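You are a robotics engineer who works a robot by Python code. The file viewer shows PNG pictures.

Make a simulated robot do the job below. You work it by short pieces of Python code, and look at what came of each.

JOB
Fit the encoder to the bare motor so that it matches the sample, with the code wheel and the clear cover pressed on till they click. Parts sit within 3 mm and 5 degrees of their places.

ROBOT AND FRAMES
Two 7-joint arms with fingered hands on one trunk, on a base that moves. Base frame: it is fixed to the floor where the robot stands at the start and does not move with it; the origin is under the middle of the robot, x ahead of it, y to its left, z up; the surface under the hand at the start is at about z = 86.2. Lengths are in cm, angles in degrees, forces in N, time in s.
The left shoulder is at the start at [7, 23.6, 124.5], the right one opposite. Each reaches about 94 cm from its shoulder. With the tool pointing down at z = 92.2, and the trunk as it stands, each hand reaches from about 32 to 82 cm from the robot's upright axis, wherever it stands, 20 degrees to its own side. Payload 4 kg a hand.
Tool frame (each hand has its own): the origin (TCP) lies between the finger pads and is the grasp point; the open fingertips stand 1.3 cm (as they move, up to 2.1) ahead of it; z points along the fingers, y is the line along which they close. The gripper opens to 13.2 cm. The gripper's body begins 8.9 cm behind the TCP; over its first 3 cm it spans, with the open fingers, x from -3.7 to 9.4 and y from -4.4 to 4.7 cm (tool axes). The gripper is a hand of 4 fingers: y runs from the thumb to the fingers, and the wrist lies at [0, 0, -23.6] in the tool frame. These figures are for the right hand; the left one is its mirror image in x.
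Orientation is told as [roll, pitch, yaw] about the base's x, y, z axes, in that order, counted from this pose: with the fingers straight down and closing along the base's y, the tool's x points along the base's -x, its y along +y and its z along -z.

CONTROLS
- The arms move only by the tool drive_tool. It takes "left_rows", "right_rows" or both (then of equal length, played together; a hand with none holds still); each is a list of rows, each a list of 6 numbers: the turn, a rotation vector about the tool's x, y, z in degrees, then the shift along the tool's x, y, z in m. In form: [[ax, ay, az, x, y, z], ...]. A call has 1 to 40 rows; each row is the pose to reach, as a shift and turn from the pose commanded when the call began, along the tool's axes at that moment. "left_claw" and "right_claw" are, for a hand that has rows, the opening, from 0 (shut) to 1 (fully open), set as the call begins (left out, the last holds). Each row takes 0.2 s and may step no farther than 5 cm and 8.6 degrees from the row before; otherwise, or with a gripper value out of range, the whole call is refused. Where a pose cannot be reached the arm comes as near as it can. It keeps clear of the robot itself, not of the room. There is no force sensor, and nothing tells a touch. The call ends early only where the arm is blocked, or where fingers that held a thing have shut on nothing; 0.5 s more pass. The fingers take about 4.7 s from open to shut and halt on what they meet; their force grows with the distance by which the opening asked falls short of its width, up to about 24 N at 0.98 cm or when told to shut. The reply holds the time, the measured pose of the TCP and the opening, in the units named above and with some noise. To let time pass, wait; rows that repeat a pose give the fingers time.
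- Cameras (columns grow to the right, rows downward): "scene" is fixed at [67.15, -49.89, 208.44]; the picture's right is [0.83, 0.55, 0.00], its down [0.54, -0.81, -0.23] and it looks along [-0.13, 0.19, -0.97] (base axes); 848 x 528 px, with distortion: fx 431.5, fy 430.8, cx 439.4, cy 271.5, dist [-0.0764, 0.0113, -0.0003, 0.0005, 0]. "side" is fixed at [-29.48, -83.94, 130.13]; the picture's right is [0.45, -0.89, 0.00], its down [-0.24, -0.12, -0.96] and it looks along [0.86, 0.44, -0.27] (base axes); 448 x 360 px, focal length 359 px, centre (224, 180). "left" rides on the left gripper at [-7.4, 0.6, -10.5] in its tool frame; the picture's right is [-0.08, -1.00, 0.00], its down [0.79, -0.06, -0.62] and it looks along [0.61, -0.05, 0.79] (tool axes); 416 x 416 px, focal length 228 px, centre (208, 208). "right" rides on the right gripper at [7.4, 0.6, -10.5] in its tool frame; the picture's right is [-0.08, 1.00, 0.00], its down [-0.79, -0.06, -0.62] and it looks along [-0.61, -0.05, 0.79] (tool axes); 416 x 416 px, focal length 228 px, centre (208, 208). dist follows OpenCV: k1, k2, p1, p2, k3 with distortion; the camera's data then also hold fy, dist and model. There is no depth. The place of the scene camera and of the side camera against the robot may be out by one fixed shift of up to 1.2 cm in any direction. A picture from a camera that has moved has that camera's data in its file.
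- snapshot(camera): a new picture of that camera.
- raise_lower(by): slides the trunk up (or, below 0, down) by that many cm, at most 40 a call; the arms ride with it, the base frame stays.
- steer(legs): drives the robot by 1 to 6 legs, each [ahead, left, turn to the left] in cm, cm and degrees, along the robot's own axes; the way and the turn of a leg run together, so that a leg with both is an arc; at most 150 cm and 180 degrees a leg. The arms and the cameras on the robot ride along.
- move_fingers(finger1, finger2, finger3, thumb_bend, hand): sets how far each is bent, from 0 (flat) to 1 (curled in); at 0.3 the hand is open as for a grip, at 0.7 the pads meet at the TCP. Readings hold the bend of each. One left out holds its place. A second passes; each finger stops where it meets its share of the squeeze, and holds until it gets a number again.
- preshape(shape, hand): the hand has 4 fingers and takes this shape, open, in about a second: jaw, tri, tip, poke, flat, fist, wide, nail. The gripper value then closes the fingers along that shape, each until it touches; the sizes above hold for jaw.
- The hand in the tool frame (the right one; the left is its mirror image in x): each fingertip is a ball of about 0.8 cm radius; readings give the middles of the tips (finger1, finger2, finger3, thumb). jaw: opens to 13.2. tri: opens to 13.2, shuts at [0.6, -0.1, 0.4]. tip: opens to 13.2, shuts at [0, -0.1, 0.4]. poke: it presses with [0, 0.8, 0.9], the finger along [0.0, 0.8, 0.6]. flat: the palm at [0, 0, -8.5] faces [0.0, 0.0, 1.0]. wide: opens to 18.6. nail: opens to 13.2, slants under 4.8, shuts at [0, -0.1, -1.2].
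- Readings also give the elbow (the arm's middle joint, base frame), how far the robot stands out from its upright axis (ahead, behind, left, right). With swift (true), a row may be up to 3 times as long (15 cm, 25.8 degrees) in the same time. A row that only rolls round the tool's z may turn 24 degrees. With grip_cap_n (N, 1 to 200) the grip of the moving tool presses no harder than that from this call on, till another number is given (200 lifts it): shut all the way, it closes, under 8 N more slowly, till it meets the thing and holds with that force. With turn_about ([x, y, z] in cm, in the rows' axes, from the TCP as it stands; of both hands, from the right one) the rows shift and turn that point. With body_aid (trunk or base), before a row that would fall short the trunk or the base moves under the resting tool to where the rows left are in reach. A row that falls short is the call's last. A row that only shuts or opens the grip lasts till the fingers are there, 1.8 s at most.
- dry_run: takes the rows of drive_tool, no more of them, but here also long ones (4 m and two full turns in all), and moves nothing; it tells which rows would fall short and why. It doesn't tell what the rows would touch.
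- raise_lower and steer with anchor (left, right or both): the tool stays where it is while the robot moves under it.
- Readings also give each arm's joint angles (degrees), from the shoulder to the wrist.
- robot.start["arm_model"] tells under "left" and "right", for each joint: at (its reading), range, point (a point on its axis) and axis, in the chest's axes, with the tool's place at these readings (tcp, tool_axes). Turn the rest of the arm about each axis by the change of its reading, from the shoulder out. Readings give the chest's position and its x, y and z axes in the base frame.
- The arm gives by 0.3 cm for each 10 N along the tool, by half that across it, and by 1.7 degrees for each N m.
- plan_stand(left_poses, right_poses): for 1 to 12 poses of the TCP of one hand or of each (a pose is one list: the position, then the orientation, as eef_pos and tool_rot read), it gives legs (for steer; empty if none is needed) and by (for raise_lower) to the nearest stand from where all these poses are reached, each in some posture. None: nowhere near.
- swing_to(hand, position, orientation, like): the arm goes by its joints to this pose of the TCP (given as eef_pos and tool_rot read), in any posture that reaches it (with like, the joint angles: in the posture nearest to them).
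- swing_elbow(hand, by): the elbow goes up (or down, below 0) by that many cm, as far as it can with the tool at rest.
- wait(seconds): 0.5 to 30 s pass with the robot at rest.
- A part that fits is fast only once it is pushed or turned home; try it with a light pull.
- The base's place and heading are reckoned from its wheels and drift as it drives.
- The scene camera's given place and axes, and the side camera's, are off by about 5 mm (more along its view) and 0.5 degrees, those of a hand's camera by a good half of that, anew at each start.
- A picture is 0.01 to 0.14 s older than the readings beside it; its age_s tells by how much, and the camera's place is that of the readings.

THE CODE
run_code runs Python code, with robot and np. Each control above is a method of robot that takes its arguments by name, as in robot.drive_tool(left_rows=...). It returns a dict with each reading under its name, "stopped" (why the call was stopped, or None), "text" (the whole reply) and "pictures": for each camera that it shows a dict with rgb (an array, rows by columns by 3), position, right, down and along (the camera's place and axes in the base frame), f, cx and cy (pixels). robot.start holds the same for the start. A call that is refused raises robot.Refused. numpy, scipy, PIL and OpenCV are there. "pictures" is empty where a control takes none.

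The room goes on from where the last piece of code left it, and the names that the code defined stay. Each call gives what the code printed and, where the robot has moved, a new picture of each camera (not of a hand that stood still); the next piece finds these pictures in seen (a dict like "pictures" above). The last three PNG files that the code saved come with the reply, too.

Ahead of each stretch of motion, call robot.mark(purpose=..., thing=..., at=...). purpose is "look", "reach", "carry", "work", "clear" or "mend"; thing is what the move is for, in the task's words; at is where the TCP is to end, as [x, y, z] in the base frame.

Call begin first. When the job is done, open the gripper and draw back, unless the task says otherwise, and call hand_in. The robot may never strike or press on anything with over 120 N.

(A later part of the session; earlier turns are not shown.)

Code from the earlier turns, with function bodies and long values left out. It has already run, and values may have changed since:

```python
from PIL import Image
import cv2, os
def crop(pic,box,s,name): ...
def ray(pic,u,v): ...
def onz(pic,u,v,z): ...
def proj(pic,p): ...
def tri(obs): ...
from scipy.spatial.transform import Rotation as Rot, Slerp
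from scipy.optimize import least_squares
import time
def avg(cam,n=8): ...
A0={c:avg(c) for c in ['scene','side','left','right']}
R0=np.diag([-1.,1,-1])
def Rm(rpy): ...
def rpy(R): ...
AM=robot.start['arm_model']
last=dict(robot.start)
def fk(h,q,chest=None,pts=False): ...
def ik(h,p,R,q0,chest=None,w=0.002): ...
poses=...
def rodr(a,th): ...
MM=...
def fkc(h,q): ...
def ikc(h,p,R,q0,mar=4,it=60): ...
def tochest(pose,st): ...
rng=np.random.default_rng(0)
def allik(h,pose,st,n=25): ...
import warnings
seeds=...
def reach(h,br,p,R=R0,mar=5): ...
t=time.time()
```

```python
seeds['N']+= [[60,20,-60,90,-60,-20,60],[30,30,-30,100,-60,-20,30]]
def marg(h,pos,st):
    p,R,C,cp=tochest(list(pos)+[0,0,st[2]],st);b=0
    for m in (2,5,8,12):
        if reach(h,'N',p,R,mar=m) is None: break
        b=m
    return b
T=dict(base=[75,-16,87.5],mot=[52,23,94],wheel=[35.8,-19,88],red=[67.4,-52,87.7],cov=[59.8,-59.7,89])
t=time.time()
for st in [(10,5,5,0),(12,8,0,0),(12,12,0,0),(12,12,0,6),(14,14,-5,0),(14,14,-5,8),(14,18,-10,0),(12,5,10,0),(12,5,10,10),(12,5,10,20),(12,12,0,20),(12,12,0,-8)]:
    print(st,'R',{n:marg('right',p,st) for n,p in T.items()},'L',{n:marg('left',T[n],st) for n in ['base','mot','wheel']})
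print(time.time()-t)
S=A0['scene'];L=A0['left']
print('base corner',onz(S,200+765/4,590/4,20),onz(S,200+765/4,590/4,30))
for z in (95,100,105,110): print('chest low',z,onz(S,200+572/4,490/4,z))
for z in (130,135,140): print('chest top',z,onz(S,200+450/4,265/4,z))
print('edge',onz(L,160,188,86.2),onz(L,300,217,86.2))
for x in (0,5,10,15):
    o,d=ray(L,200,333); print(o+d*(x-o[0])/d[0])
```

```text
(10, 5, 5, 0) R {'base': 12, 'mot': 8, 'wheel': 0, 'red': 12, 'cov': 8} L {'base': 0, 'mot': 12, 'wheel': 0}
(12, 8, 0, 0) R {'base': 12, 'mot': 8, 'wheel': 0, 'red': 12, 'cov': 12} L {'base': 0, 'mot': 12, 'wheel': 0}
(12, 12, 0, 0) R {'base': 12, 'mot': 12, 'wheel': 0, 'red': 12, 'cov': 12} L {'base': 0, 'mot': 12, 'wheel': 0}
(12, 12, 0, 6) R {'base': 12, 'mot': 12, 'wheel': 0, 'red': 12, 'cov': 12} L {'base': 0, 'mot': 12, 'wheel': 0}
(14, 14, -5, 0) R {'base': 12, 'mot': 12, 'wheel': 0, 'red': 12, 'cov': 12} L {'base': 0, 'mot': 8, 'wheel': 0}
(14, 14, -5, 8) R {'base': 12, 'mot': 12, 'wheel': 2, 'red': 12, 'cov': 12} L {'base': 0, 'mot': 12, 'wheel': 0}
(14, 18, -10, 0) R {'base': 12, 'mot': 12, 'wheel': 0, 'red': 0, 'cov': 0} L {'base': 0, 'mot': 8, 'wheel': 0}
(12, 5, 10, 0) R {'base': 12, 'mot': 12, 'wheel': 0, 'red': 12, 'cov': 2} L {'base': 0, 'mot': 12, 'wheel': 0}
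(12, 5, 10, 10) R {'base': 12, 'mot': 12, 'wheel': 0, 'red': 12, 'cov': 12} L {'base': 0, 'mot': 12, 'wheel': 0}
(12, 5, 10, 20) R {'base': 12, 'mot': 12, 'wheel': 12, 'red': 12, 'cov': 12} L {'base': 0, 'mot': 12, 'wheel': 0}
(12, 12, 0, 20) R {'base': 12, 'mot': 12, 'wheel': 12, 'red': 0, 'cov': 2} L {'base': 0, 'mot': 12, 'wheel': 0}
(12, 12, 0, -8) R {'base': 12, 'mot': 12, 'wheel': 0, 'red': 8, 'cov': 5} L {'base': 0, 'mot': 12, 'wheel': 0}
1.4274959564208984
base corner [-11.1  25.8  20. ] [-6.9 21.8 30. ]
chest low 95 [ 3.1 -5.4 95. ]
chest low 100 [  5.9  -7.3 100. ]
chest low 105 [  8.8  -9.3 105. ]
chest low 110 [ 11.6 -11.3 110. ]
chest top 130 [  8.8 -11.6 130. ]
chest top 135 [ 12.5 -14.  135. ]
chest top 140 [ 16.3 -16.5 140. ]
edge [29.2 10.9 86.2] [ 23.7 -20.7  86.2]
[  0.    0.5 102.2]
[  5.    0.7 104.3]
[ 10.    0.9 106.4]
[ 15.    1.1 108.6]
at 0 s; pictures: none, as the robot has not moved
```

```python
Sd=A0['side'];Rr=A0['right']
print('poster',tri([(S,473,405),(Sd,289,179),(Rr,165,277)]),tri([(S,490,419),(Sd,291,90)]),tri([(S,631,255),(Sd,187,89)]))
print('left wall',onz(S,200+752/4,295/4,0),onz(S,200+1015/4,510/4,0))
for n,pts,z in [('base',[(783,470),(835,430),(908,518),(858,565)],87),('red',[(347,935),(370,917),(412,965),(390,985)],87.7),('cov',[(103,985),(150,918),(261,990),(217,1060)],89.8)]:
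    w=np.array([onz(S,360+u/5-.5,190+v/5-.5,z) for u,v in pts]);d=(w[2]+w[3]-w[0]-w[1])/2;e=(w[1]+w[2]-w[0]-w[3])/2
    print(n,w.mean(0),np.linalg.norm(d),np.linalg.norm(e),np.degrees(np.arctan2(d[1],d[0])))
poses=dict(base=[75,-16,87.5,0,0,-18],baseh=[73,-16,100,0,0,-18],mot80=[52,22,93.5,0,0,80],mot80h=[52,20,103,0,0,80],motm100=[52,22,93.5,0,0,-100],wheel80=[35.8,-19,88,0,0,80],wheelh=[35.8,-19,102,0,0,80],red2=[67.4,-52,87.7,0,0,165],red2h=[65,-50,100,0,0,165],cov2=[59.8,-59.7,89,0,0,180],cov2h=[59.8,-59.7,100,0,0,180])
for st in [(13,6,6,18),(14,8,0,18),(10,4,10,12)]:
  print(st)
  for n,p in poses.items():
    o=[x for x in allik('right',p,st,60) if x[0][1]<90 and x[0][2]<0]; o.sort(key=lambda x:x[0][2])
    print(' ',n,len(o),*([o[0][0],o[-1][0]] if o else []))
```

```text
poster (array([ 78.3, -52.1,  99.1]), [np.float64(0.2648637514132457), np.float64(0.1510136604978282), np.float64(0.1314922587297677)]) (array([ 79.3, -51.5, 126.7]), [np.float64(0.2859144823309053), np.float64(0.2859144823309034)]) (array([ 86.5,  -9.5, 126.2]), [np.float64(0.1491161272220166), np.float64(0.14911612722202616)])
left wall [-48.1  71.2   0. ] [ 2.  62.5  0. ]
base [ 75.5 -16.1  87. ] 6.7137931335083 3.9856427787933275 -19.55403674977828
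red [ 67.3 -52.   87.7] 3.501346920012478 1.5929037671714403 -14.912884986303803
cov [ 59.6 -59.5  89.8] 7.194299402133735 4.305451089645806 1.4776393412744457
(13, 6, 6, 18)
  base 14 [  87.8   22.7 -143.    67.1  -38.    16.5   77.4] [ 35.2  12.8  -0.4  51.8 -78.6 -79.    5.2]
  baseh 14 [ 105.7   30.7 -141.4   87.4  -47.3   15.4   80.4] [ 77.7  41.  -90.5  79.9 -80.   -7.4  62.3]
  mot80 19 [  94.2  -19.  -130.7   84.4  -48.2    7.9   30.9] [   9.   -19.   -31.9   86.   -38.3 -107.6  -91.9]
  mot80h 9 [ 116.4  -19.  -133.1   99.4  -35.4   17.4   43.1] [  86.1   -4.6 -100.7   92.4  -79.6   -4.2   23. ]
  motm100 17 [  94.2  -19.  -130.7   84.4  -48.2    7.9 -149.1] [   9.   -19.   -31.9   86.   -38.4 -107.6   88.2]
  wheel80 21 [  75.8   57.4 -141.9  132.8  -37.7  -44.4  -17.4] [-38.5  15.3 -16.  131.4  67.9 -91.7 150. ]
  wheelh 0
  red2 15 [  82.1   54.7 -143.    52.5  -34.9   27.5 -144.4] [ 34.6  46.4  -2.4  30.9 -71.6 -49.3 148.5]
  red2h 11 [ 109.3   69.2 -143.    75.8  -57.6   14.8 -151.4] [  56.4   72.9  -64.9   68.6  -80.    -6.  -165.9]
  cov2 10 [ 57.   69.4 -92.2  47.4 -57.4  13.1 168. ] [ 24.6  56.2  -1.6  33.8 -75.6 -37.6 133. ]
  cov2h 9 [ 72.   79.9 -91.3  60.8 -71.9   6.4 168. ] [ 41.4  77.2 -48.   57.2 -80.   -4.9 161.8]
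(14, 8, 0, 18)
  base 17 [  86.8   16.5 -143.    62.6  -38.5   19.1   74.8] [  34.9   -6.6   -0.6   52.5   66.2  -84.5 -133.8]
  baseh 11 [ 105.6   23.4 -143.    84.3  -44.5   18.6   79.7] [ 79.2  34.5 -92.5  75.7 -79.5  -6.3  58.8]
  mot80 17 [  83.3  -16.2 -117.2   81.1  -63.9   -2.4   18.3] [   7.7  -19.   -36.8   86.4  -35.8 -107.4  -95.7]
  mot80h 11 [ 112.2  -19.  -126.8   98.6  -43.6   15.    36.8] [  85.7   -8.3 -100.7   92.3  -80.    -4.5   20.6]
  motm100 22 [  88.6  -19.  -123.6   82.8  -56.8    2.8 -157. ] [   9.4  -15.   -44.8   88.4  -13.3 -106.1   69.4]
  wheel80 16 [  78.7   54.8 -142.9  131.5  -38.5  -41.6  -20.8] [-35.2  17.6 -17.7 130.1  66.9 -93.8 147.6]
  wheelh 0
  red2 11 [  79.6   45.9 -143.    44.1  -35.4   32.3 -146.1] [ 48.6  41.6 -17.2  17.3 -65.4 -45.1 140.5]
  red2h 9 [ 105.5   59.8 -142.9   70.9  -54.4   19.5 -151.3] [  72.    65.3  -83.9   62.8  -77.6   -1.9 -168. ]
  cov2 4 [  65.9   59.  -105.2   37.8  -56.7   19.1  166.2] [ 46.9  52.6 -34.3  19.5 -71.4 -24.8 130.4]
  cov2h 6 [  80.1   70.1 -101.    53.3  -71.7    9.2  165. ] [ 62.2  68.8 -68.8  48.3 -80.   -3.9 157.3]
(10, 4, 10, 12)
  base 11 [  92.4   29.4 -135.2   69.9  -48.3   15.9   73.8] [  27.4    5.9   -2.9   73.2   32.1 -102.5  -93.6]
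  baseh 13 [ 105.2   38.4 -126.7   85.2  -63.9   14.2   74.2] [  90.3   42.8 -100.4   81.1  -80.     1.9   66.5]
  mot80 8 [ 107.5  -19.  -135.2   87.8  -39.2   18.4   38.4] [ 79.9  -6.1 -99.2  78.8 -80.   -8.1  15. ]
  mot80h 9 [ 128.5  -19.  -138.5   99.6  -24.3   27.5   48.7] [ 95.   -2.1 -99.9  91.5 -79.7   4.9  23.6]
  motm100 13 [ 107.5  -19.  -135.2   87.8  -39.2   18.4 -141.6] [  79.9   -6.   -99.2   78.8  -80.    -8.1 -165. ]
  wheel80 0
  wheelh 0
  red2 6 [  93.1   61.8 -142.5   59.4  -45.3   24.3 -148.1] [  67.5   65.5  -92.5   50.8  -66.3    7.  -168. ]
  red2h 5 [ 120.4   73.6 -143.    77.   -68.8   13.3 -153. ] [  90.7   77.7 -101.3   73.5  -80.     3.2 -159. ]
  cov2 7 [ 52.8  77.4 -76.   55.2 -67.3   6.3 168. ] [ 23.9  69.6 -21.7  48.1 -80.  -16.1 154.7]
  cov2h 0
at 0 s; pictures: none, as the robot has not moved
```

```python
st=(12,6,5,19)
for pose in [[45,35,94,0,-70,-20],[45,35,94,0,-60,-20],[45,35,94,0,-70,0]]:
    o=allik('left',pose,st,80); o.sort(key=lambda x:x[0][2]); print(pose,len(o))
    for q,e in o[::max(1,len(o)//10)]: print('    ',q,e)
poses.update(wheel80=[35.8,-19,88,0,0,0],wheelh=[35.8,-19,95,0,0,0],wheelh2=[37,-8,98,0,0,20],red2=[67.4,-52,87.7,0,0,-15],cov2=[59.8,-59.7,88.5,0,0,0])
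for n,p in poses.items():
    o=[x for x in allik('right',p,st,60) if x[0][1]<90 and x[0][2]<0]; o.sort(key=lambda x:x[0][2])
    print(' ',n,len(o),*([o[0][0],o[len(o)//2][0],o[-1][0]] if o else []))
for uv in [(295,232),(443,90),(663,290),(512,440)]: print('psu',onz(S,360+uv[0]/5-.5,190+uv[1]/5-.5,94.8))
for uv in [(521,164),(555,189),(527,219),(493,196)]: print('mbox',onz(S,*uv,93.8))
print(tri([(S,360+295/5-.5,190+232/5-.5),(Sd,577/4-.5,150+237/4-.5),(Rr,311,98)]))
```

```text
[45, 35, 94, 0, -70, -20] 29
     [  40.1   60.1 -141.7  107.6   78.8   -7.1  140.1] [ 24.9  59.9 127.4]
     [  16.9   67.6 -109.1  109.7   63.9   -0.1  135.6] [ 18.1  61.2 127.9]
     [-21.5  66.3 -59.8 111.7  45.5   6.4 129. ] [  9.9  60.2 127.6]
     [-33.9  62.2 -42.5 112.4  36.9   8.5 125.6] [  6.4  58.9 127.2]
     [-44.   54.5 -25.4 113.1  24.6  10.8 120.7] [  2.   56.3 126.2]
     [-47.6  49.1 -17.3 113.4  16.8  11.7 117.5] [ -0.3  54.2 125.4]
     [-50.4  39.8  -6.6 113.7   4.   12.5 112.1] [ -3.5  50.2 123.9]
     [-48.6  16.8  13.9 113.  -27.2  10.4  99.2] [ -6.5  38.7 119.3]
     [-42.7   2.   27.5 111.5 -47.9   5.7  91.1] [ -4.4  30.8 116.1]
     [-38.9  -4.1  34.1 110.6 -56.8   2.7  87.8] [ -2.5  27.5 114.8]
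     [-37.8  -5.6  35.8 110.3 -59.    1.9  87. ] [ -1.9  26.7 114.5]
     [-33.4 -10.8  42.8 109.3 -67.3  -1.5  84.3] [  0.5  24.1 113.4]
     [-27.1 -16.3  52.  107.9 -77.1  -6.2  81.4] [  4.1  21.4 112.3]
     [166.  112.3 110.3 111.3  49.6   5.1 130.5] [ 11.6  60.6 127.8]
     [142.6 119.8 143.  112.6  33.4   9.3 124.3] [  5.1  58.2 126.9]
[45, 35, 94, 0, -60, -20] 29
     [  48.    66.5 -143.   117.2   65.1  -14.1  138.6] [ 24.3  61.8 131.2]
     [  44.5   68.1 -138.   117.4   62.8  -13.3  137.9] [ 23.1  62.1 131.3]
     [  21.    73.2 -108.2  118.3   52.4   -9.9  134.6] [ 18.   62.6 131.1]
     [  1.   73.8 -84.3 118.8  46.   -8.1 132.4] [ 14.8  62.4 130.8]
     [-15.4  72.5 -64.6 119.2  40.4  -6.8 130.3] [ 12.1  61.9 130.4]
     [-41.2  63.5 -30.1 120.   25.3  -4.1 124.7] [  5.4  59.4 128.9]
     [-47.8  14.1  17.9 119.6 -34.   -5.5 101.9] [ -6.4  37.3 118.8]
     [-42.9   2.5  27.4 118.7 -48.4  -8.8  96.8] [ -4.6  31.  116.2]
     [-33.  -11.9  42.7 116.9 -68.  -15.2  90.5] [  0.9  23.4 113.3]
     [-29.7 -15.1  47.2 116.3 -73.  -17.2  89.1] [  2.7  21.8 112.8]
     [-26.9 -17.5  51.1 115.9 -77.  -18.9  88.1] [  4.4  20.7 112.4]
     [-25.6 -18.5  52.8 115.7 -78.7 -19.7  87.7] [  5.1  20.2 112.3]
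     [166.  107.3 113.6 119.2  40.9  -6.9 130.5] [ 12.4  62.  130.5]
     [166.  107.3 113.6 119.2  40.9  -6.9 130.6] [ 12.4  62.  130.5]
     [143.3 113.6 143.  119.8  29.4  -4.7 126.3] [  7.1  60.3 129.4]
[45, 35, 94, 0, -70, 0] 26
     [  4.8  56.6 -99.2 111.7  80.  -14.1 126.2] [ 16.   57.3 121.8]
     [  4.4  56.7 -98.8 111.7  79.8 -14.  126.2] [ 15.9  57.3 121.8]
     [-32.   50.3 -49.2 114.7  53.9  -3.4 118.4] [  4.   54.1 122. ]
     [-39.6  44.9 -37.2 115.5  45.1  -0.8 115.3] [  0.6  51.8 121.9]
     [-48.1  33.  -20.2 116.5  28.6   2.8 109. ] [ -4.5  46.1 121.4]
     [-52.2  12.9  -1.  117.2   3.1   5.   98.9] [ -8.3  35.5 120.2]
     [-47.  -13.9  22.9 116.4 -31.3   2.3  85.4] [ -5.   20.9 118.1]
     [-46.  -16.   25.1 116.3 -34.1   1.8  84.3] [ -4.4  19.8 118. ]
     [-45.4 -17.2  26.5 116.2 -35.7   1.5  83.6] [ -3.9  19.2 117.9]
     [-45.  -17.8  27.1 116.1 -36.5   1.3  83.3] [ -3.7  18.9 117.8]
     [-44.4 -19.   28.5 116.  -38.2   0.9  82.7] [ -3.3  18.3 117.7]
     [-44.3 -19.   28.6 116.  -38.3   0.9  82.7] [ -3.2  18.3 117.7]
     [140.9 134.7 142.  115.5  45.8  -0.9 115.5] [  0.8  52.  121.9]
  base 17 [  85.3   19.4 -143.    60.8  -37.7   19.3   76.1] [ 62.2  26.6 -81.7  48.  -69.7 -14.8  39.9] [ 40.7  16.3 -15.4  45.  -74.2 -66.7   7.3]
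  baseh 14 [ 101.8   29.3 -137.4   82.3  -49.8   15.4   77.2] [ 78.9  37.6 -93.8  75.2 -77.5  -5.7  60.2] [ 76.1  37.6 -88.8  74.4 -80.   -8.4  58.9]
  mot80 14 [  90.9  -19.  -129.5   80.   -50.6    7.3   26.3] [  74.1  -10.7 -106.5   74.2  -72.8  -11.3   10.5] [  11.1  -19.   -32.1   82.1  -39.2 -105.3  -91.2]
  mot80h 8 [ 110.5  -17.  -129.7   95.5  -42.7   15.7   37.1] [  84.6   -5.7 -100.9   88.8  -79.4   -5.    19.5] [  84.2   -5.6 -100.4   88.7  -79.9   -5.4   19.3]
  motm100 24 [  90.9  -19.  -129.5   80.   -50.6    7.3 -153.7] [  16.7  -11.8  -54.3   83.5   29.1 -104.6   41.6] [  11.2  -17.2  -35.6   83.5  -28.7 -104.5   81.5]
  wheel80 21 [  76.9   54.1 -143.   130.   -36.5  -42.1   62.9] [  3.7  62.5 -52.1 128.3 -68.8 -50.2  47.6] [ -41.4   -0.5   -0.3  130.3   27.   -88.9 -112.1]
  wheelh 0
  red2 13 [  78.3   50.2 -142.1   46.   -34.    30.8   36.2] [ 58.8  48.4 -83.2  24.6 -64.4   6.6  -3.5] [ 40.7  44.   -6.5  22.7 -65.3 -49.  -38.5]
  red2h 9 [ 105.7   64.8 -143.    72.4  -54.5   17.4 -150. ] [ 103.5   65.8 -138.7   71.9  -56.6   16.  -151.5] [  58.5   68.8  -66.5   63.7  -79.8   -7.  -168. ]
  cov2 10 [  79.4   61.7 -143.    50.2  -32.4   30.    12.8] [  75.8   62.7 -134.4   48.5  -37.8   28.     7.4] [ 34.6  54.4 -14.7  24.3 -70.7 -33.  -50.9]
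  cov2h 15 [ 75.5  75.6 -97.3  56.9 -70.2   8.4 168. ] [ 47.9  73.  -53.2  51.8 -80.   -6.4 159.4] [ 47.8  73.  -53.1  51.8 -80.   -6.4 159.4]
  wheelh2 0
psu [ 41.9 -22.3  94.8]
psu [ 44.2 -10.8  94.8]
psu [ 60.7 -13.9  94.8]
psu [ 58.3 -25.6  94.8]
mbox [54.2 12.8 93.8]
mbox [66.5 11.4 93.8]
mbox [64.4 -1.  93.8]
mbox [52.7 -0.4 93.8]
(array([ 42. , -23.2,  95.8]), [np.float64(0.6282259832666889), np.float64(0.2657482049848484), np.float64(0.8233976528299377)])
at 0 s; pictures: none, as the robot has not moved
```

```python
seeds['N']+=[[77,54,-140,130,-36,-42,63],[30,60,-80,128,-68,-50,47]]
def zr(h,xy,st,m=4):
    s=''
    for z in range(87,112,2):
        p,R,C,cp=tochest(list(xy)+[z,0,0,st[2]],st)
        s+='#' if reach(h,'N',p,R,mar=m) is not None else '.'
    return s
for st in [(12,6,5,21),(9,6,5,15),(9,6,5,20),(6,6,5,0),(6,6,5,10),(8,10,0,12),(10,12,0,16),(6,2,10,10)]:
    print(st,' '.join(n+':'+zr('right',p[:2],st) for n,p in T.items()),'w2',zr('right',(38,-5),st),'L',zr('left',(60,41),st))
```

```text
(12, 6, 5, 21) base:############# mot:############# wheel:#####........ red:############# cov:############# w2 ########..... L #############
(9, 6, 5, 15) base:############# mot:############# wheel:###.......... red:############# cov:############# w2 ######....... L #############
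(9, 6, 5, 20) base:############# mot:############# wheel:######....... red:############# cov:############# w2 #########.... L #############
(6, 6, 5, 0) base:############# mot:############# wheel:............. red:########..... cov:######....... w2 #............ L #############
(6, 6, 5, 10) base:############# mot:############# wheel:##........... red:############# cov:###########.. w2 ######....... L #############
(8, 10, 0, 12) base:############# mot:############# wheel:####......... red:...########.. cov:############. w2 #####........ L #############
(10, 12, 0, 16) base:############# mot:############# wheel:#####........ red:....######### cov:..########### w2 ######....... L #############
(6, 2, 10, 10) base:############# mot:############# wheel:#............ red:############. cov:#########.... w2 ######....... L #############
at 0 s; pictures: none, as the robot has not moved
```

```python
for st in [(9,4,8,20),(10,6,5,20),(9,5,6,20)]:
    print(st,' '.join(n+':'+zr('right',p[:2],st) for n,p in T.items()),'w2',zr('right',(38,-5),st))
    for n in ['base','mot80','wheel80','red2','cov2']:
        o=[x for x in allik('right',poses[n],st,60) if x[0][1]<90 and x[0][2]<-60]; o.sort(key=lambda x:x[0][2])
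        print(' ',n,len(o),*([o[0][0],o[-1][0]] if o else []))
    o=[x for x in allik('left',[60,41,100,0,0,0],st,60) if x[0][1]<90 and x[0][2]<-60]; o.sort(key=lambda x:x[0][2]); print('  L',o[0],o[-1])
```

```text
(9, 4, 8, 20) base:############# mot:############# wheel:#####........ red:############# cov:############# w2 ########.....
  base 10 [  81.2   18.1 -141.1   51.4  -39.3   22.8   74.2] [ 57.7  21.3 -62.9  32.8 -70.3 -26.5  25.6]
  mot80 11 [  89.2  -19.  -131.9   72.5  -49.4   11.    23.8] [ 65.8  -9.7 -93.8  62.5 -78.9 -21.1  -1.1]
  wheel80 9 [  77.6   50.6 -143.   126.9  -36.2  -39.4   67.7] [ 12.9  61.6 -61.1 125.  -66.9 -48.3  51.5]
  red2 16 [  75.2   48.5 -143.    41.2  -31.2   33.9   40.3] [  60.6   42.1 -100.5   14.   -59.6   22.4    3. ]
  cov2 6 [  76.6   60.8 -143.    47.8  -29.9   31.4   16.8] [ 54.8  61.  -90.8  33.8 -57.5  15.9 -14.5]
  L (array([ 104.7,   33.2, -143. ,   89.5,  -45.4,   12.7, -132.4]), array([ 39.8,  49.6, 149.8])) (array([  72.8,   44.2,  -86.4,   82. ,  -79.9,  -10.9, -151.5]), array([ 35.4,  53.6, 136.7]))
(10, 6, 5, 20) base:############# mot:############# wheel:######....... red:############# cov:############# w2 ########.....
  base 7 [  81.6   16.1 -143.    51.2  -38.    23.8   73.8] [ 59.5  19.9 -68.6  32.3 -69.7 -22.5  25.9]
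  mot80 12 [  88.1  -18.4 -129.1   74.8  -52.     7.7   21.5] [ 65.   -9.6 -93.9  65.9 -79.8 -22.4  -0.7]
  wheel80 4 [  59.    61.8 -117.4  126.   -47.7  -41.6   56.3] [ 29.3  64.8 -81.3 125.3 -59.2 -45.1  50.3]
  red2 10 [  71.5   44.5 -138.5   33.1  -35.3   36.6   34.2] [  63.    38.7 -120.    14.2  -51.    35.7   14.4]
  cov2 12 [  74.5   56.7 -143.    42.1  -29.5   35.    15.7] [ 57.2  49.8 -95.8  14.3 -60.   23.2 -23.1]
  L (array([ 106. ,   37.5, -143. ,   95.6,  -46.2,    8.8, -129.4]), array([ 41.5,  52. , 150.1])) (array([  72.6,   48.9,  -87.7,   89.6,  -79.1,  -11.2, -145.6]), array([ 37. ,  56.1, 137.2]))
(9, 5, 6, 20) base:############# mot:############# wheel:######....... red:############# cov:############# w2 #########....
  base 14 [  74.6   18.  -122.8   41.7  -52.9   16.    57.5] [ 59.4  17.9 -64.1  27.3 -69.2 -25.5  22. ]
  mot80 9 [  88.1  -19.  -130.    72.   -51.4    9.7   21. ] [ 64.7 -10.4 -92.5  62.2 -79.8 -22.8  -3. ]
  wheel80 8 [  78.1   50.8 -142.4  126.1  -36.8  -38.1   65.4] [ 14.3  61.4 -61.5 124.2 -67.5 -47.3  49.6]
  red2 11 [  72.4   44.5 -141.2   34.2  -33.    37.2   37.7] [  62.9   38.7 -120.    14.   -51.    35.8   15.4]
  cov2 12 [  75.    57.1 -143.    43.   -29.7   34.4   16.6] [ 56.5  50.7 -91.1  15.2 -61.4  19.5 -24.2]
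  L (array([ 105.3,   35.6, -143. ,   92. ,  -45.9,   11.1, -131.1]), array([ 40.5,  50.7, 149.9])) (array([  92.1,   43.8, -118.6,   89. ,  -63. ,    2.1, -140.7]), array([ 38.2,  53.8, 144.1]))
at 0 s; pictures: none, as the robot has not moved
```

```python
for st in [(6,0,16,20),(5,0,20,20)]:
    print(st,' '.join(n+':'+zr('right',p[:2],st) for n,p in T.items()),'w2',zr('right',(38,-5),st))
    for n in ['base','mot80','wheel80','red2','cov2']:
        o=[x for x in allik('right',poses[n],st,80) if x[0][1]<90 and x[0][2]<-60]; o.sort(key=lambda x:x[0][2])
        print(' ',n,len(o),*([o[0][0],o[-1][0]] if o else []))
    o=[x for x in allik('left',[60,40,100,0,0,0],st,60) if x[0][1]<90 and x[0][2]<-60]; o.sort(key=lambda x:x[0][2]); print('  L',o[0],o[-1])
print(onz(S,213,72,30),onz(S,262,10,50))
import inspect
print([m for m in dir(robot) if not m.startswith('_')])
```

```text
(6, 0, 16, 20) base:############# mot:############# wheel:#####........ red:############# cov:###########.. w2 ##########...
  base 13 [  81.3   23.  -142.    51.1  -37.9   23.9   77.9] [ 57.   25.6 -61.1  31.9 -70.  -25.3  28.1]
  mot80 11 [  92.5  -18.5 -140.9   68.8  -40.8   18.9   30.9] [ 64.9  -7.1 -87.6  54.8 -79.4 -23.1  -4.8]
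  wheel80 7 [  77.3   50.7 -142.4  126.7  -36.7  -39.3   75.8] [ 13.8  61.5 -62.  125.  -67.  -48.2  59.9]
  red2 14 [  76.7   56.5 -143.    48.1  -30.2   30.2   44. ] [ 51.4  55.2 -74.5  28.2 -63.4   4.7   2.1]
  cov2 15 [  78.2   69.4 -142.9   54.8  -29.6   27.3   19.7] [ 34.5  69.2 -61.1  42.1 -60.9   5.8 -14.4]
  L (array([  99.9,   18.4, -143. ,   70.8,  -44.2,   23.8, -138.2]), array([ 36. ,  42.5, 147.9])) (array([  75.6,   27.1,  -87.3,   58.2,  -80. ,   -8.8, -165.9]), array([ 32.9,  45.6, 136.7]))
(5, 0, 20, 20) base:############# mot:############# wheel:#####........ red:############# cov:###########.. w2 #########....
  base 14 [  82.    28.2 -143.    53.6  -36.3   23.4   78.8] [ 58.3  31.9 -70.8  36.5 -68.9 -16.2  35.1]
  mot80 22 [  94.2  -14.2 -143.    72.3  -38.    18.3   33.5] [ 66.   -1.5 -88.7  59.2 -78.8 -21.2  -1.8]
  wheel80 17 [  76.6   56.  -142.8  127.3  -34.7  -39.8   73.6] [ 12.1  65.9 -62.6 125.8 -61.1 -46.9  59.4]
  red2 5 [  72.6   61.6 -136.3   46.5  -32.9   29.9   40.2] [ 53.6  61.  -91.   34.1 -56.1  16.3  13.2]
  cov2 11 [  76.    73.1 -143.    54.   -27.2   28.8   20.8] [ 34.2  73.6 -71.3  44.  -54.5  14.4  -7.6]
  L (array([  97.3,   10.4, -143. ,   61.9,  -44.6,   28.6, -140. ]), array([ 34.6,  40.3, 146.5])) (array([  80.2,   16.9,  -98. ,   48.3,  -75.8,    0.2, -168. ]), array([ 32.8,  42.5, 138.3]))
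[-106.6    8.    30. ] [-90.6  39.6  50. ]
['Refused', 'start']
at 0 s; pictures: none, as the robot has not moved
```

```python
np.set_printoptions(precision=2,suppress=True,linewidth=160)
CMD={}
def upd(r,sync=()):
    for k,v in r.items():
        if k!='pictures': last[k]=v
    for h in sync: CMD[h]=(np.array(last[h+'_eef_pos'],float),Rm(last[h+'_tool_rot']))
    return r
robot.mark(purpose='reach',thing='encoder base plate',at=[55,-25,141])
r=upd(robot.steer(legs=[[6,-0.8,17]])); print(r['text'])
r=upd(robot.raise_lower(by=20),('left','right')); print(r['text'])
```

```text
time_s: 1.8
left_eef_pos: [51.88, 16.43, 115.53]
left_tool_rot: [0.1, 0.2, 16.8]
left_opening: 13.18
left_shape: jaw
left_bend: [0.3, 0.3, 0.3, 0.3]
left_fingertips: [[-2.34, 7.39, 0.39], [0.03, 7.35, 0.54], [2.25, 7.31, 0.43], [-0.03, -7.58, 0.37]]
left_joint angles: [139.5, 10.2, -116.4, 97.8, -67.4, 46.0, -94.7]
left_elbow: [27.57, 34.5, 149.9]
right_eef_pos: [55.91, -25.44, 121.03]
right_tool_rot: [0.2, 0.2, 16.7]
right_opening: 13.21
right_shape: jaw
right_bend: [0.3, 0.3, 0.3, 0.3]
right_fingertips: [[2.31, 7.42, 0.5], [-0.05, 7.42, 0.46], [-2.29, 7.37, 0.49], [0.01, -7.53, 0.4]]
right_joint angles: [0.3, 142.0, 14.0, 113.8, -73.3, 51.5, 38.7]
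right_elbow: [28.51, -39.77, 152.28]
trunk travel left (down, up): [-72.4, 21.6]
robot x, y, heading: [6.05, 0.3, 16.9]
stands out: [58.7, 28.8, 33.6, 52.7]
chest position: [6.6, 0.21, 124.49]
chest axes: [[0.9576, 0.2881, -0.0036], [-0.2881, 0.9576, 0.001], [0.0038, 0.0001, 1.0]]
time_s: 4.8
left_eef_pos: [52.02, 16.36, 135.37]
left_tool_rot: [0.1, 0.2, 16.6]
left_opening: 13.18
left_shape: jaw
left_bend: [0.3, 0.3, 0.3, 0.3]
left_fingertips: [[-2.34, 7.39, 0.39], [0.03, 7.35, 0.54], [2.25, 7.31, 0.43], [-0.03, -7.58, 0.37]]
left_joint angles: [139.6, 10.2, -116.4, 97.8, -67.3, 46.0, -94.6]
left_elbow: [27.5, 34.8, 169.91]
right_eef_pos: [55.9, -25.64, 141.02]
right_tool_rot: [0.3, 0.1, 16.7]
right_opening: 13.21
right_shape: jaw
right_bend: [0.3, 0.3, 0.3, 0.3]
right_fingertips: [[2.31, 7.42, 0.5], [-0.05, 7.42, 0.46], [-2.29, 7.37, 0.49], [0.01, -7.53, 0.4]]
right_joint angles: [0.2, 141.9, 14.0, 113.8, -73.3, 51.5, 38.6]
right_elbow: [28.69, -39.68, 172.15]
trunk travel left (down, up): [-92.4, 1.6]
robot x, y, heading: [6.06, 0.3, 16.9]
stands out: [58.7, 28.8, 33.6, 52.8]
chest position: [6.62, 0.11, 144.36]
chest axes: [[0.9577, 0.2878, -0.0029], [-0.2878, 0.9577, 0.0013], [0.0032, -0.0004, 1.0]]
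at 5 s; pictures: scene, right, left, side
```

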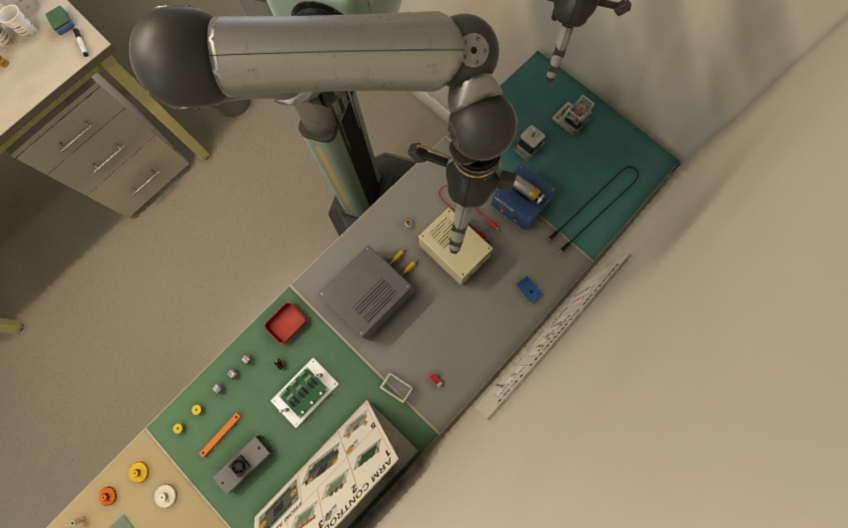

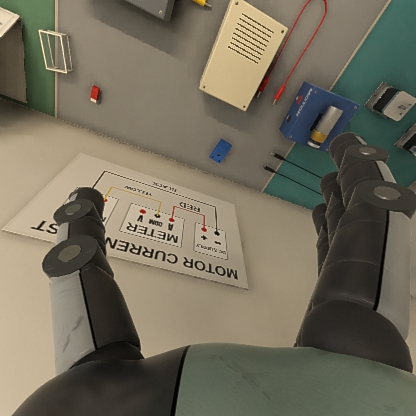

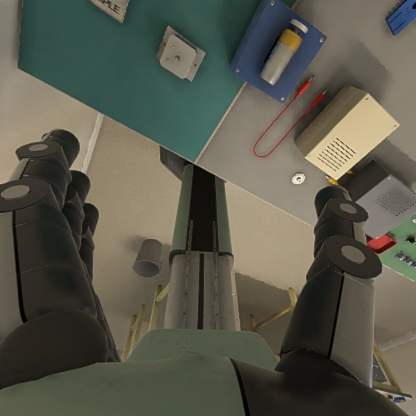

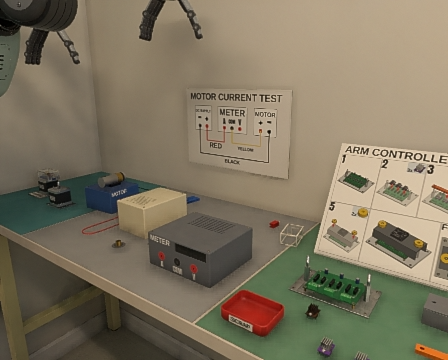

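```python
from scipy.interpolate import PchipInterpolator
def mkrows(h,wps,step=4.0,rot=7.0,ease=True,nmin=1):
    p0,Rc=CMD[h]; e0=rpy(Rc)
    if h in YAW: e0[2]+=360*round((YAW[h]-e0[2])/360)
    W=np.array([np.r_[p0,e0]]+[np.array(w,float) for w in wps])
    d=np.maximum(np.linalg.norm(np.diff(W[:,:3],axis=0),axis=1)/step,np.linalg.norm(np.diff(W[:,3:],axis=0),axis=1)/rot)+1e-6
    s=np.r_[0,np.cumsum(d)]; f=PchipInterpolator(s,W)
    n=max(nmin,int(np.ceil(s[-1]*(1.3 if ease else 1)-1e-3))); n=min(n,40)
    u=np.arange(1,n+1)/n
    if ease: u=0.45*u+0.55*(3*u*u-2*u**3)
    rows=[]
    for w in f(u*s[-1]):
        rows.append(list(map(float,np.r_[np.degrees(Rot.from_matrix(Rc.T@Rm(w[3:])).as_rotvec()),Rc.T@(w[:3]-p0)/100])))
    return rows,W[-1]
YAW={}
def show(h,r=None):
    r=r or last
    print('t',r['time_s'],h,r[h+'_eef_pos'],r[h+'_tool_rot'],'open',r[h+'_opening'],'q',r[h+'_joint angles'],'elb',r[h+'_elbow'],'chest',r['chest position'],'stopped:',r['stopped'])
def go(h,wps,claw=None,step=4.0,rot=7.0,ease=True,nmin=1,**kw):
    rows,w=mkrows(h,wps,step,rot,ease,nmin)
    a={h+'_rows':rows}
    if claw is not None:a[h+'_claw']=claw
    r=upd(robot.drive_tool(**a,**kw))
    CMD[h]=(w[:3].copy(),Rm(w[3:]));YAW[h]=w[5]
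    show(h,r)
    if r['stopped'] or np.linalg.norm(np.array(r[h+'_eef_pos'])-w[:3])>0.8: print('!!',r['text'])
    return r
def dry(h,wps,**kw):
    rows,w=mkrows(h,wps,**kw); r=robot.dry_run(**{h+'_rows':rows}); print(len(rows),r['text']); return r
A1={c:avg(c,4) for c in ['left','right']}
r=dry('left',[[57,29,107,0,0,5],[60,39,100,0,0,0]])
print(r)
```

```text
15 every row is in reach
left fingertips at the last pose, as now bent (base frame): [[62.0, 46.5, 99.7], [59.7, 46.5, 99.7], [57.4, 46.5, 99.7], [59.7, 31.5, 99.8]]
{'stopped': None, 'text': 'every row is in reach\nleft fingertips at the last pose, as now bent (base frame): [[62.0, 46.5, 99.7], [59.7, 46.5, 99.7], [57.4, 46.5, 99.7], [59.7, 31.5, 99.8]]', 'every row is in reach': '', 'left fingertips at the last pose, as now bent (base frame)': [[62.0, 46.5, 99.7], [59.7, 46.5, 99.7], [57.4, 46.5, 99.7], [59.7, 31.5, 99.8]], 'pictures': {}}
at 5 s; pictures: scene, side
```

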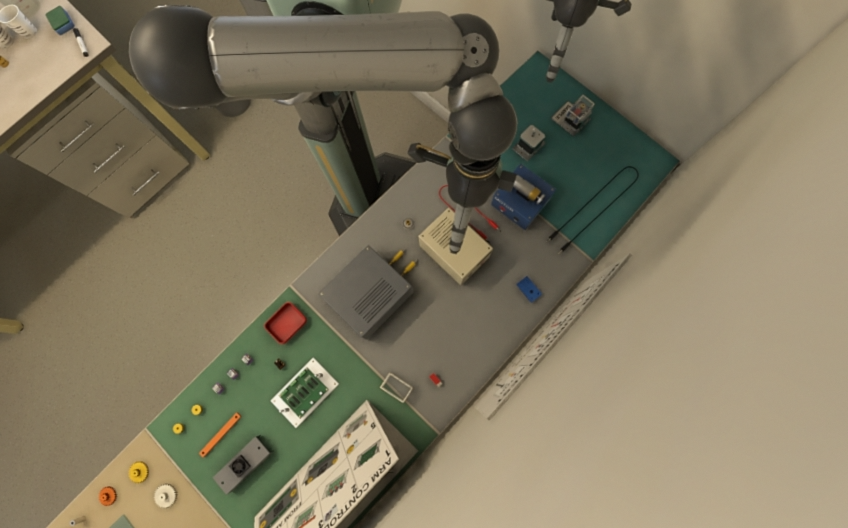

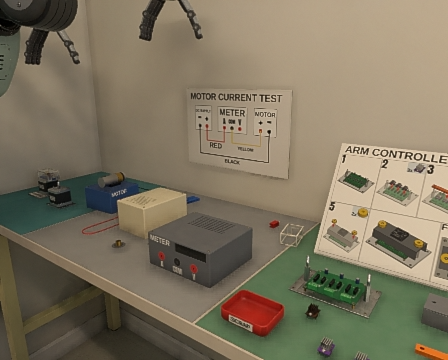

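```python
robot.mark(purpose='look',thing='sample',at=[60,39,99])
r=go('left',[[59,31,103,0,0,3]])
L2=avg('left')
u=proj(L2,[59,39,94]);print(u);crop(L2,(int(u[0]-60),int(u[1]-55),int(u[0]+60),int(u[1]+55)),8,'a.png')
u=proj(L2,[52.3,23.3,92]);print(u);crop(L2,(int(u[0]-50),int(u[1]-50),int(u[0]+50),int(u[1]+45)),8,'b.png')
```

```text
t 8.3 left [58.72, 30.97, 103.14] [0.1, -0.1, 3.1] open 13.18 q [100.0, 17.8, -127.3, 80.8, -57.3, 14.2, -129.5] elb [35.98, 42.38, 148.48] chest [6.63, 0.26, 144.38] stopped: None
[113.62 122.18]
[266.68 193.87]
at 8 s; pictures: scene, left, side, a.png, b.png
```

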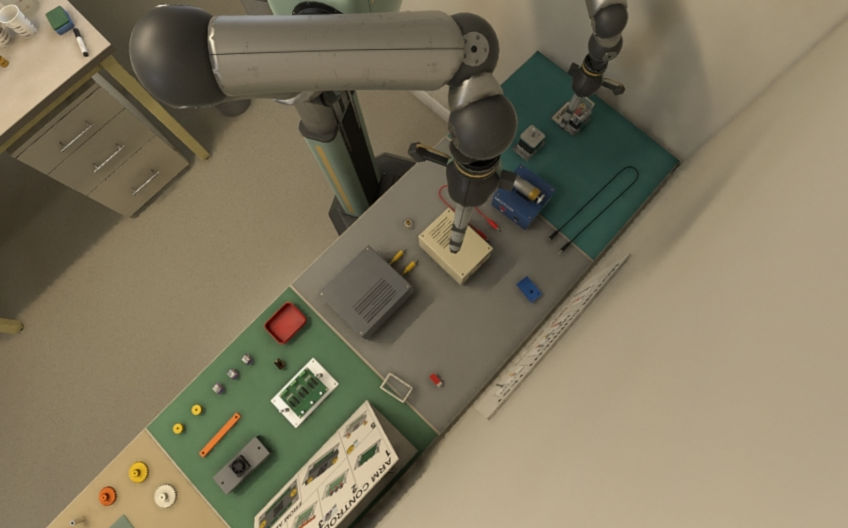

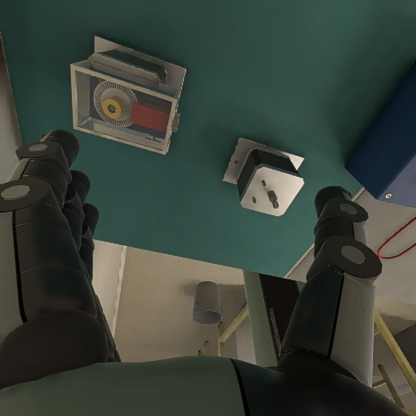

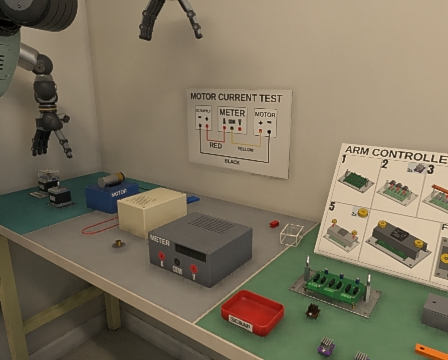

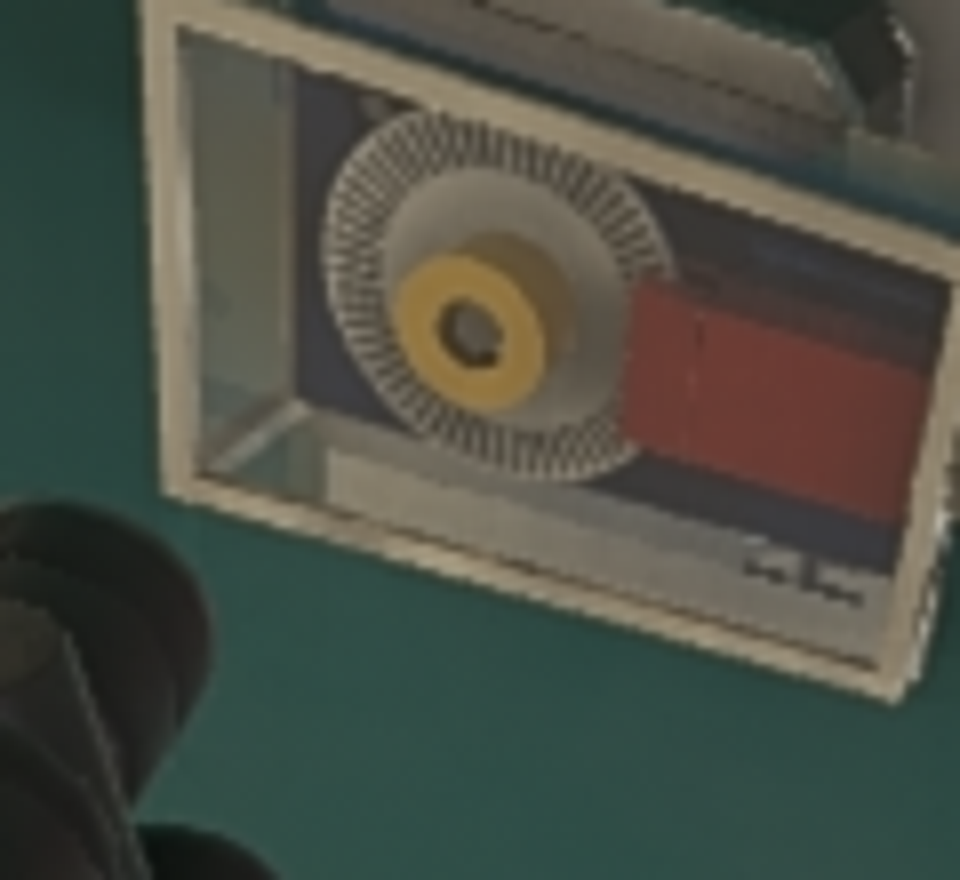

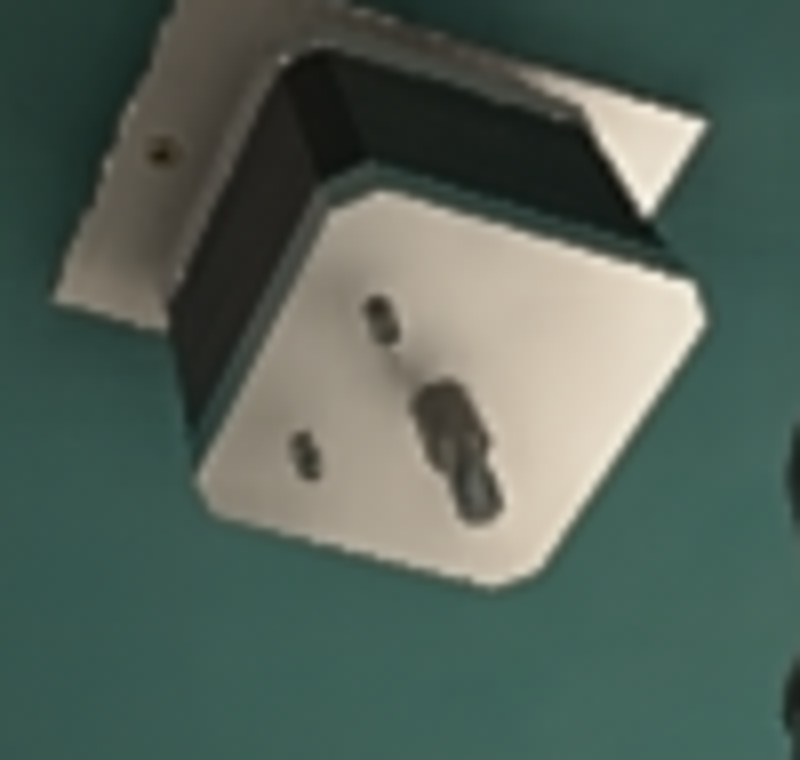

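```python
from PIL import ImageDraw
def view(pic,c,half,s,name,pts=(),lines=(),gam=1.0,grid=True):
    if len(c)==3: c=proj(pic,c)
    hx,hy=(half,half) if np.isscalar(half) else half
    x0=int(round(c[0]-hx));y0=int(round(c[1]-hy));w=2*hx;hh=2*hy
    src=pic.get('f32',pic['rgb']).astype(np.float32)
    M=np.array([[1/s,0,x0],[0,1/s,y0]])
    im=cv2.warpAffine(src,M,(int(w*s),int(hh*s)),flags=cv2.INTER_CUBIC|cv2.WARP_INVERSE_MAP)
    im=255*(np.clip(im,0,255)/255)**gam
    im=Image.fromarray(im.astype(np.uint8));d=ImageDraw.Draw(im)
    def tp(p):
        p=np.array(p,float);u=proj(pic,p) if p.shape[-1]==3 else p
        return (u-[x0,y0])*s
    for l in lines:
        d.line([tuple(x) for x in tp(l)],fill=(0,255,0),width=1)
    for p in pts:
        x,y=tp(p);d.line([(x-4,y),(x+4,y)],fill=(255,0,255));d.line([(x,y-4),(x,y+4)],fill=(255,0,255))
    d.text((2,2),f'x0={x0} y0={y0} s={s}',fill=(255,255,0))
    if name: im.save(name)
    return im
def side(ims,name):
    W=sum(i.width for i in ims);H=max(i.height for i in ims);o=Image.new('RGB',(W,H));x=0
    for i in ims:o.paste(i,(x,0));x+=i.width
    o.save(name)
S1=avg('scene',6)
side([view(L2,(125,95),65,6,None),view(S1,(575,113),25,12,None)],'a.png')
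side([view(L2,(265,178),45,8,None),view(A1['left'],(180,53),30,12,None)],'b.png')
```

```text
at 8 s; pictures: a.png, b.png
```

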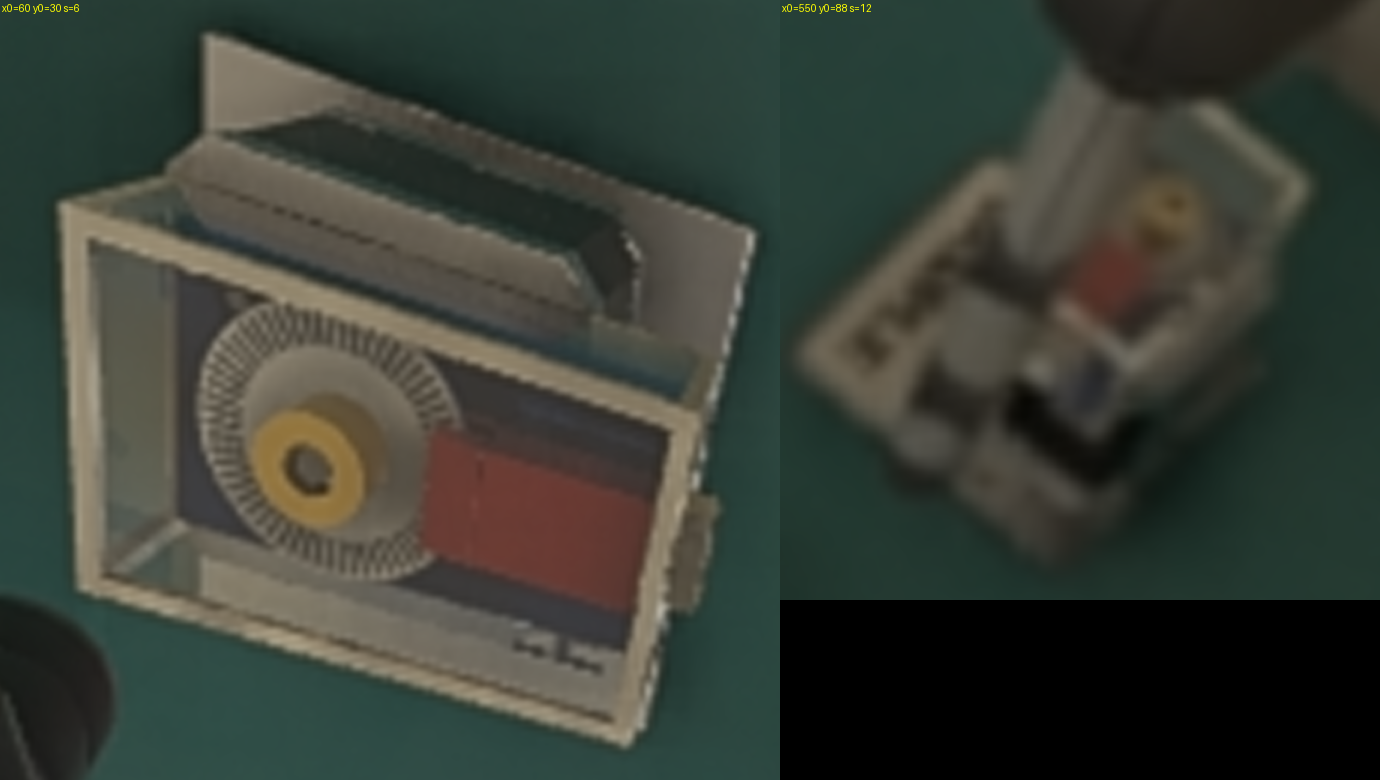

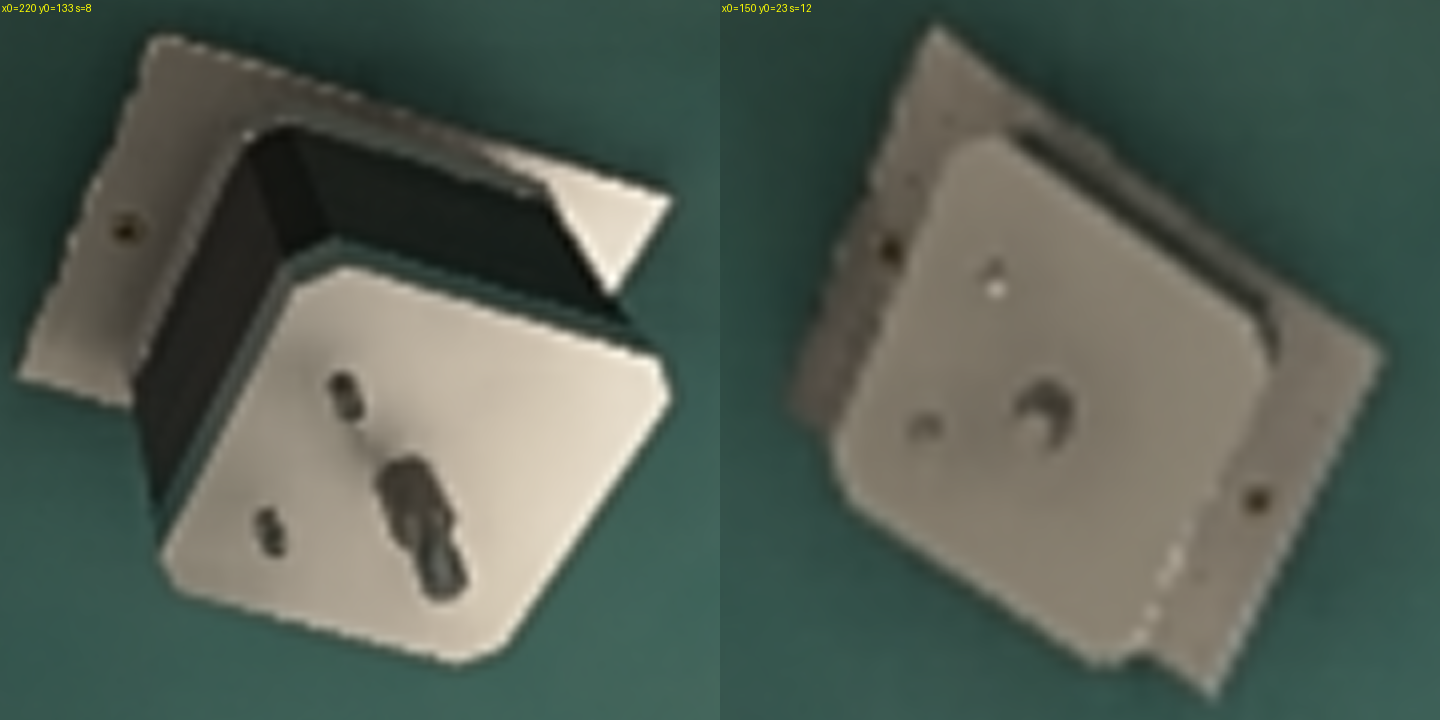

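```python
def U(x0,y0,s,off=0): return lambda X,Y:(x0+(X-off)/s,y0+Y/s)
a=U(220,133,8);b=U(150,23,12,720);c=U(-.5,-.5,8);L0=A0['left'];L1=A1['left']
print('shaft',tri([(L2,*a(444,578)),(L1,*b(1040,425)),(L0,*c(210,402))]))
print('pin+x',tri([(L2,*a(350,410)),(L1,*b(995,282)),(L0,*c(148,260))]))
print('pin-x',tri([(L2,*a(274,545)),(L1,*b(923,435)),(L0,*c(193,455))]))
print('corner',tri([(L2,*a(675,198)),(L1,*b(1388,352)),(L0,*c(760,233))]))
print('corner',tri([(L2,*a(155,30)),(L1,*b(935,20)),(L0,*c(178,57))]))
a=U(60,30,6);b=U(499.5,84.5,10)
for p,q in [((58,202),(948,190)),((703,412),(795,340)),((630,745),(685,252)),((78,590),(832,95))]:
    print('cover',tri([(L2,*a(*p)),(A0['scene'],*b(*q))]))
```

```text
shaft (array([52.69, 23.07, 94.81]), [np.float64(0.12054816302159285), np.float64(0.10014365097750273), np.float64(0.18592202715764594)])
pin+x (array([54.09, 24.38, 93.14]), [np.float64(0.08387584694544506), np.float64(0.0819701906449572), np.float64(0.11446238920950624)])
pin-x (array([51.71, 24.84, 93.03]), [np.float64(0.10877763912912788), np.float64(0.02575955056065578), np.float64(0.08436021629404863)])
corner (array([54.95, 18.12, 86.85]), [np.float64(0.06596189171744334), np.float64(0.10381697885294493), np.float64(0.16897697738540843)])
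corner (array([56.53, 26.9 , 86.89]), [np.float64(0.09387208909843504), np.float64(0.103502969260249), np.float64(0.19474153061795324)])
cover (array([63.03, 40.29, 97.18]), [np.float64(0.40563360443175295), np.float64(0.40563360443174723)])
cover (array([61.69, 33.64, 96.53]), [np.float64(0.4479484307395821), np.float64(0.4479484307395772)])
cover (array([57.36, 34.54, 96.2 ]), [np.float64(0.37512880156679485), np.float64(0.3751288015667885)])
cover (array([58.38, 42.01, 95.82]), [np.float64(0.5062126843262352), np.float64(0.506212684326217)])
at 8 s; pictures: none, as the robot has not moved
```

```python
robot.mark(purpose='look',thing='sample',at=[59.5,39,100])
r=go('left',[[59.5,39,100,0,0,-2]],claw=0.08,nmin=8)
```

```text
t 10.5 left [59.25, 39.11, 100.38] [0.0, -0.2, -1.7] open 2.2 q [96.1, 22.8, -129.3, 72.6, -55.4, 15.6, -145.7] elb [34.41, 45.24, 146.09] chest [6.62, 0.29, 144.37] stopped: None
at 11 s; pictures: scene, left, side
```

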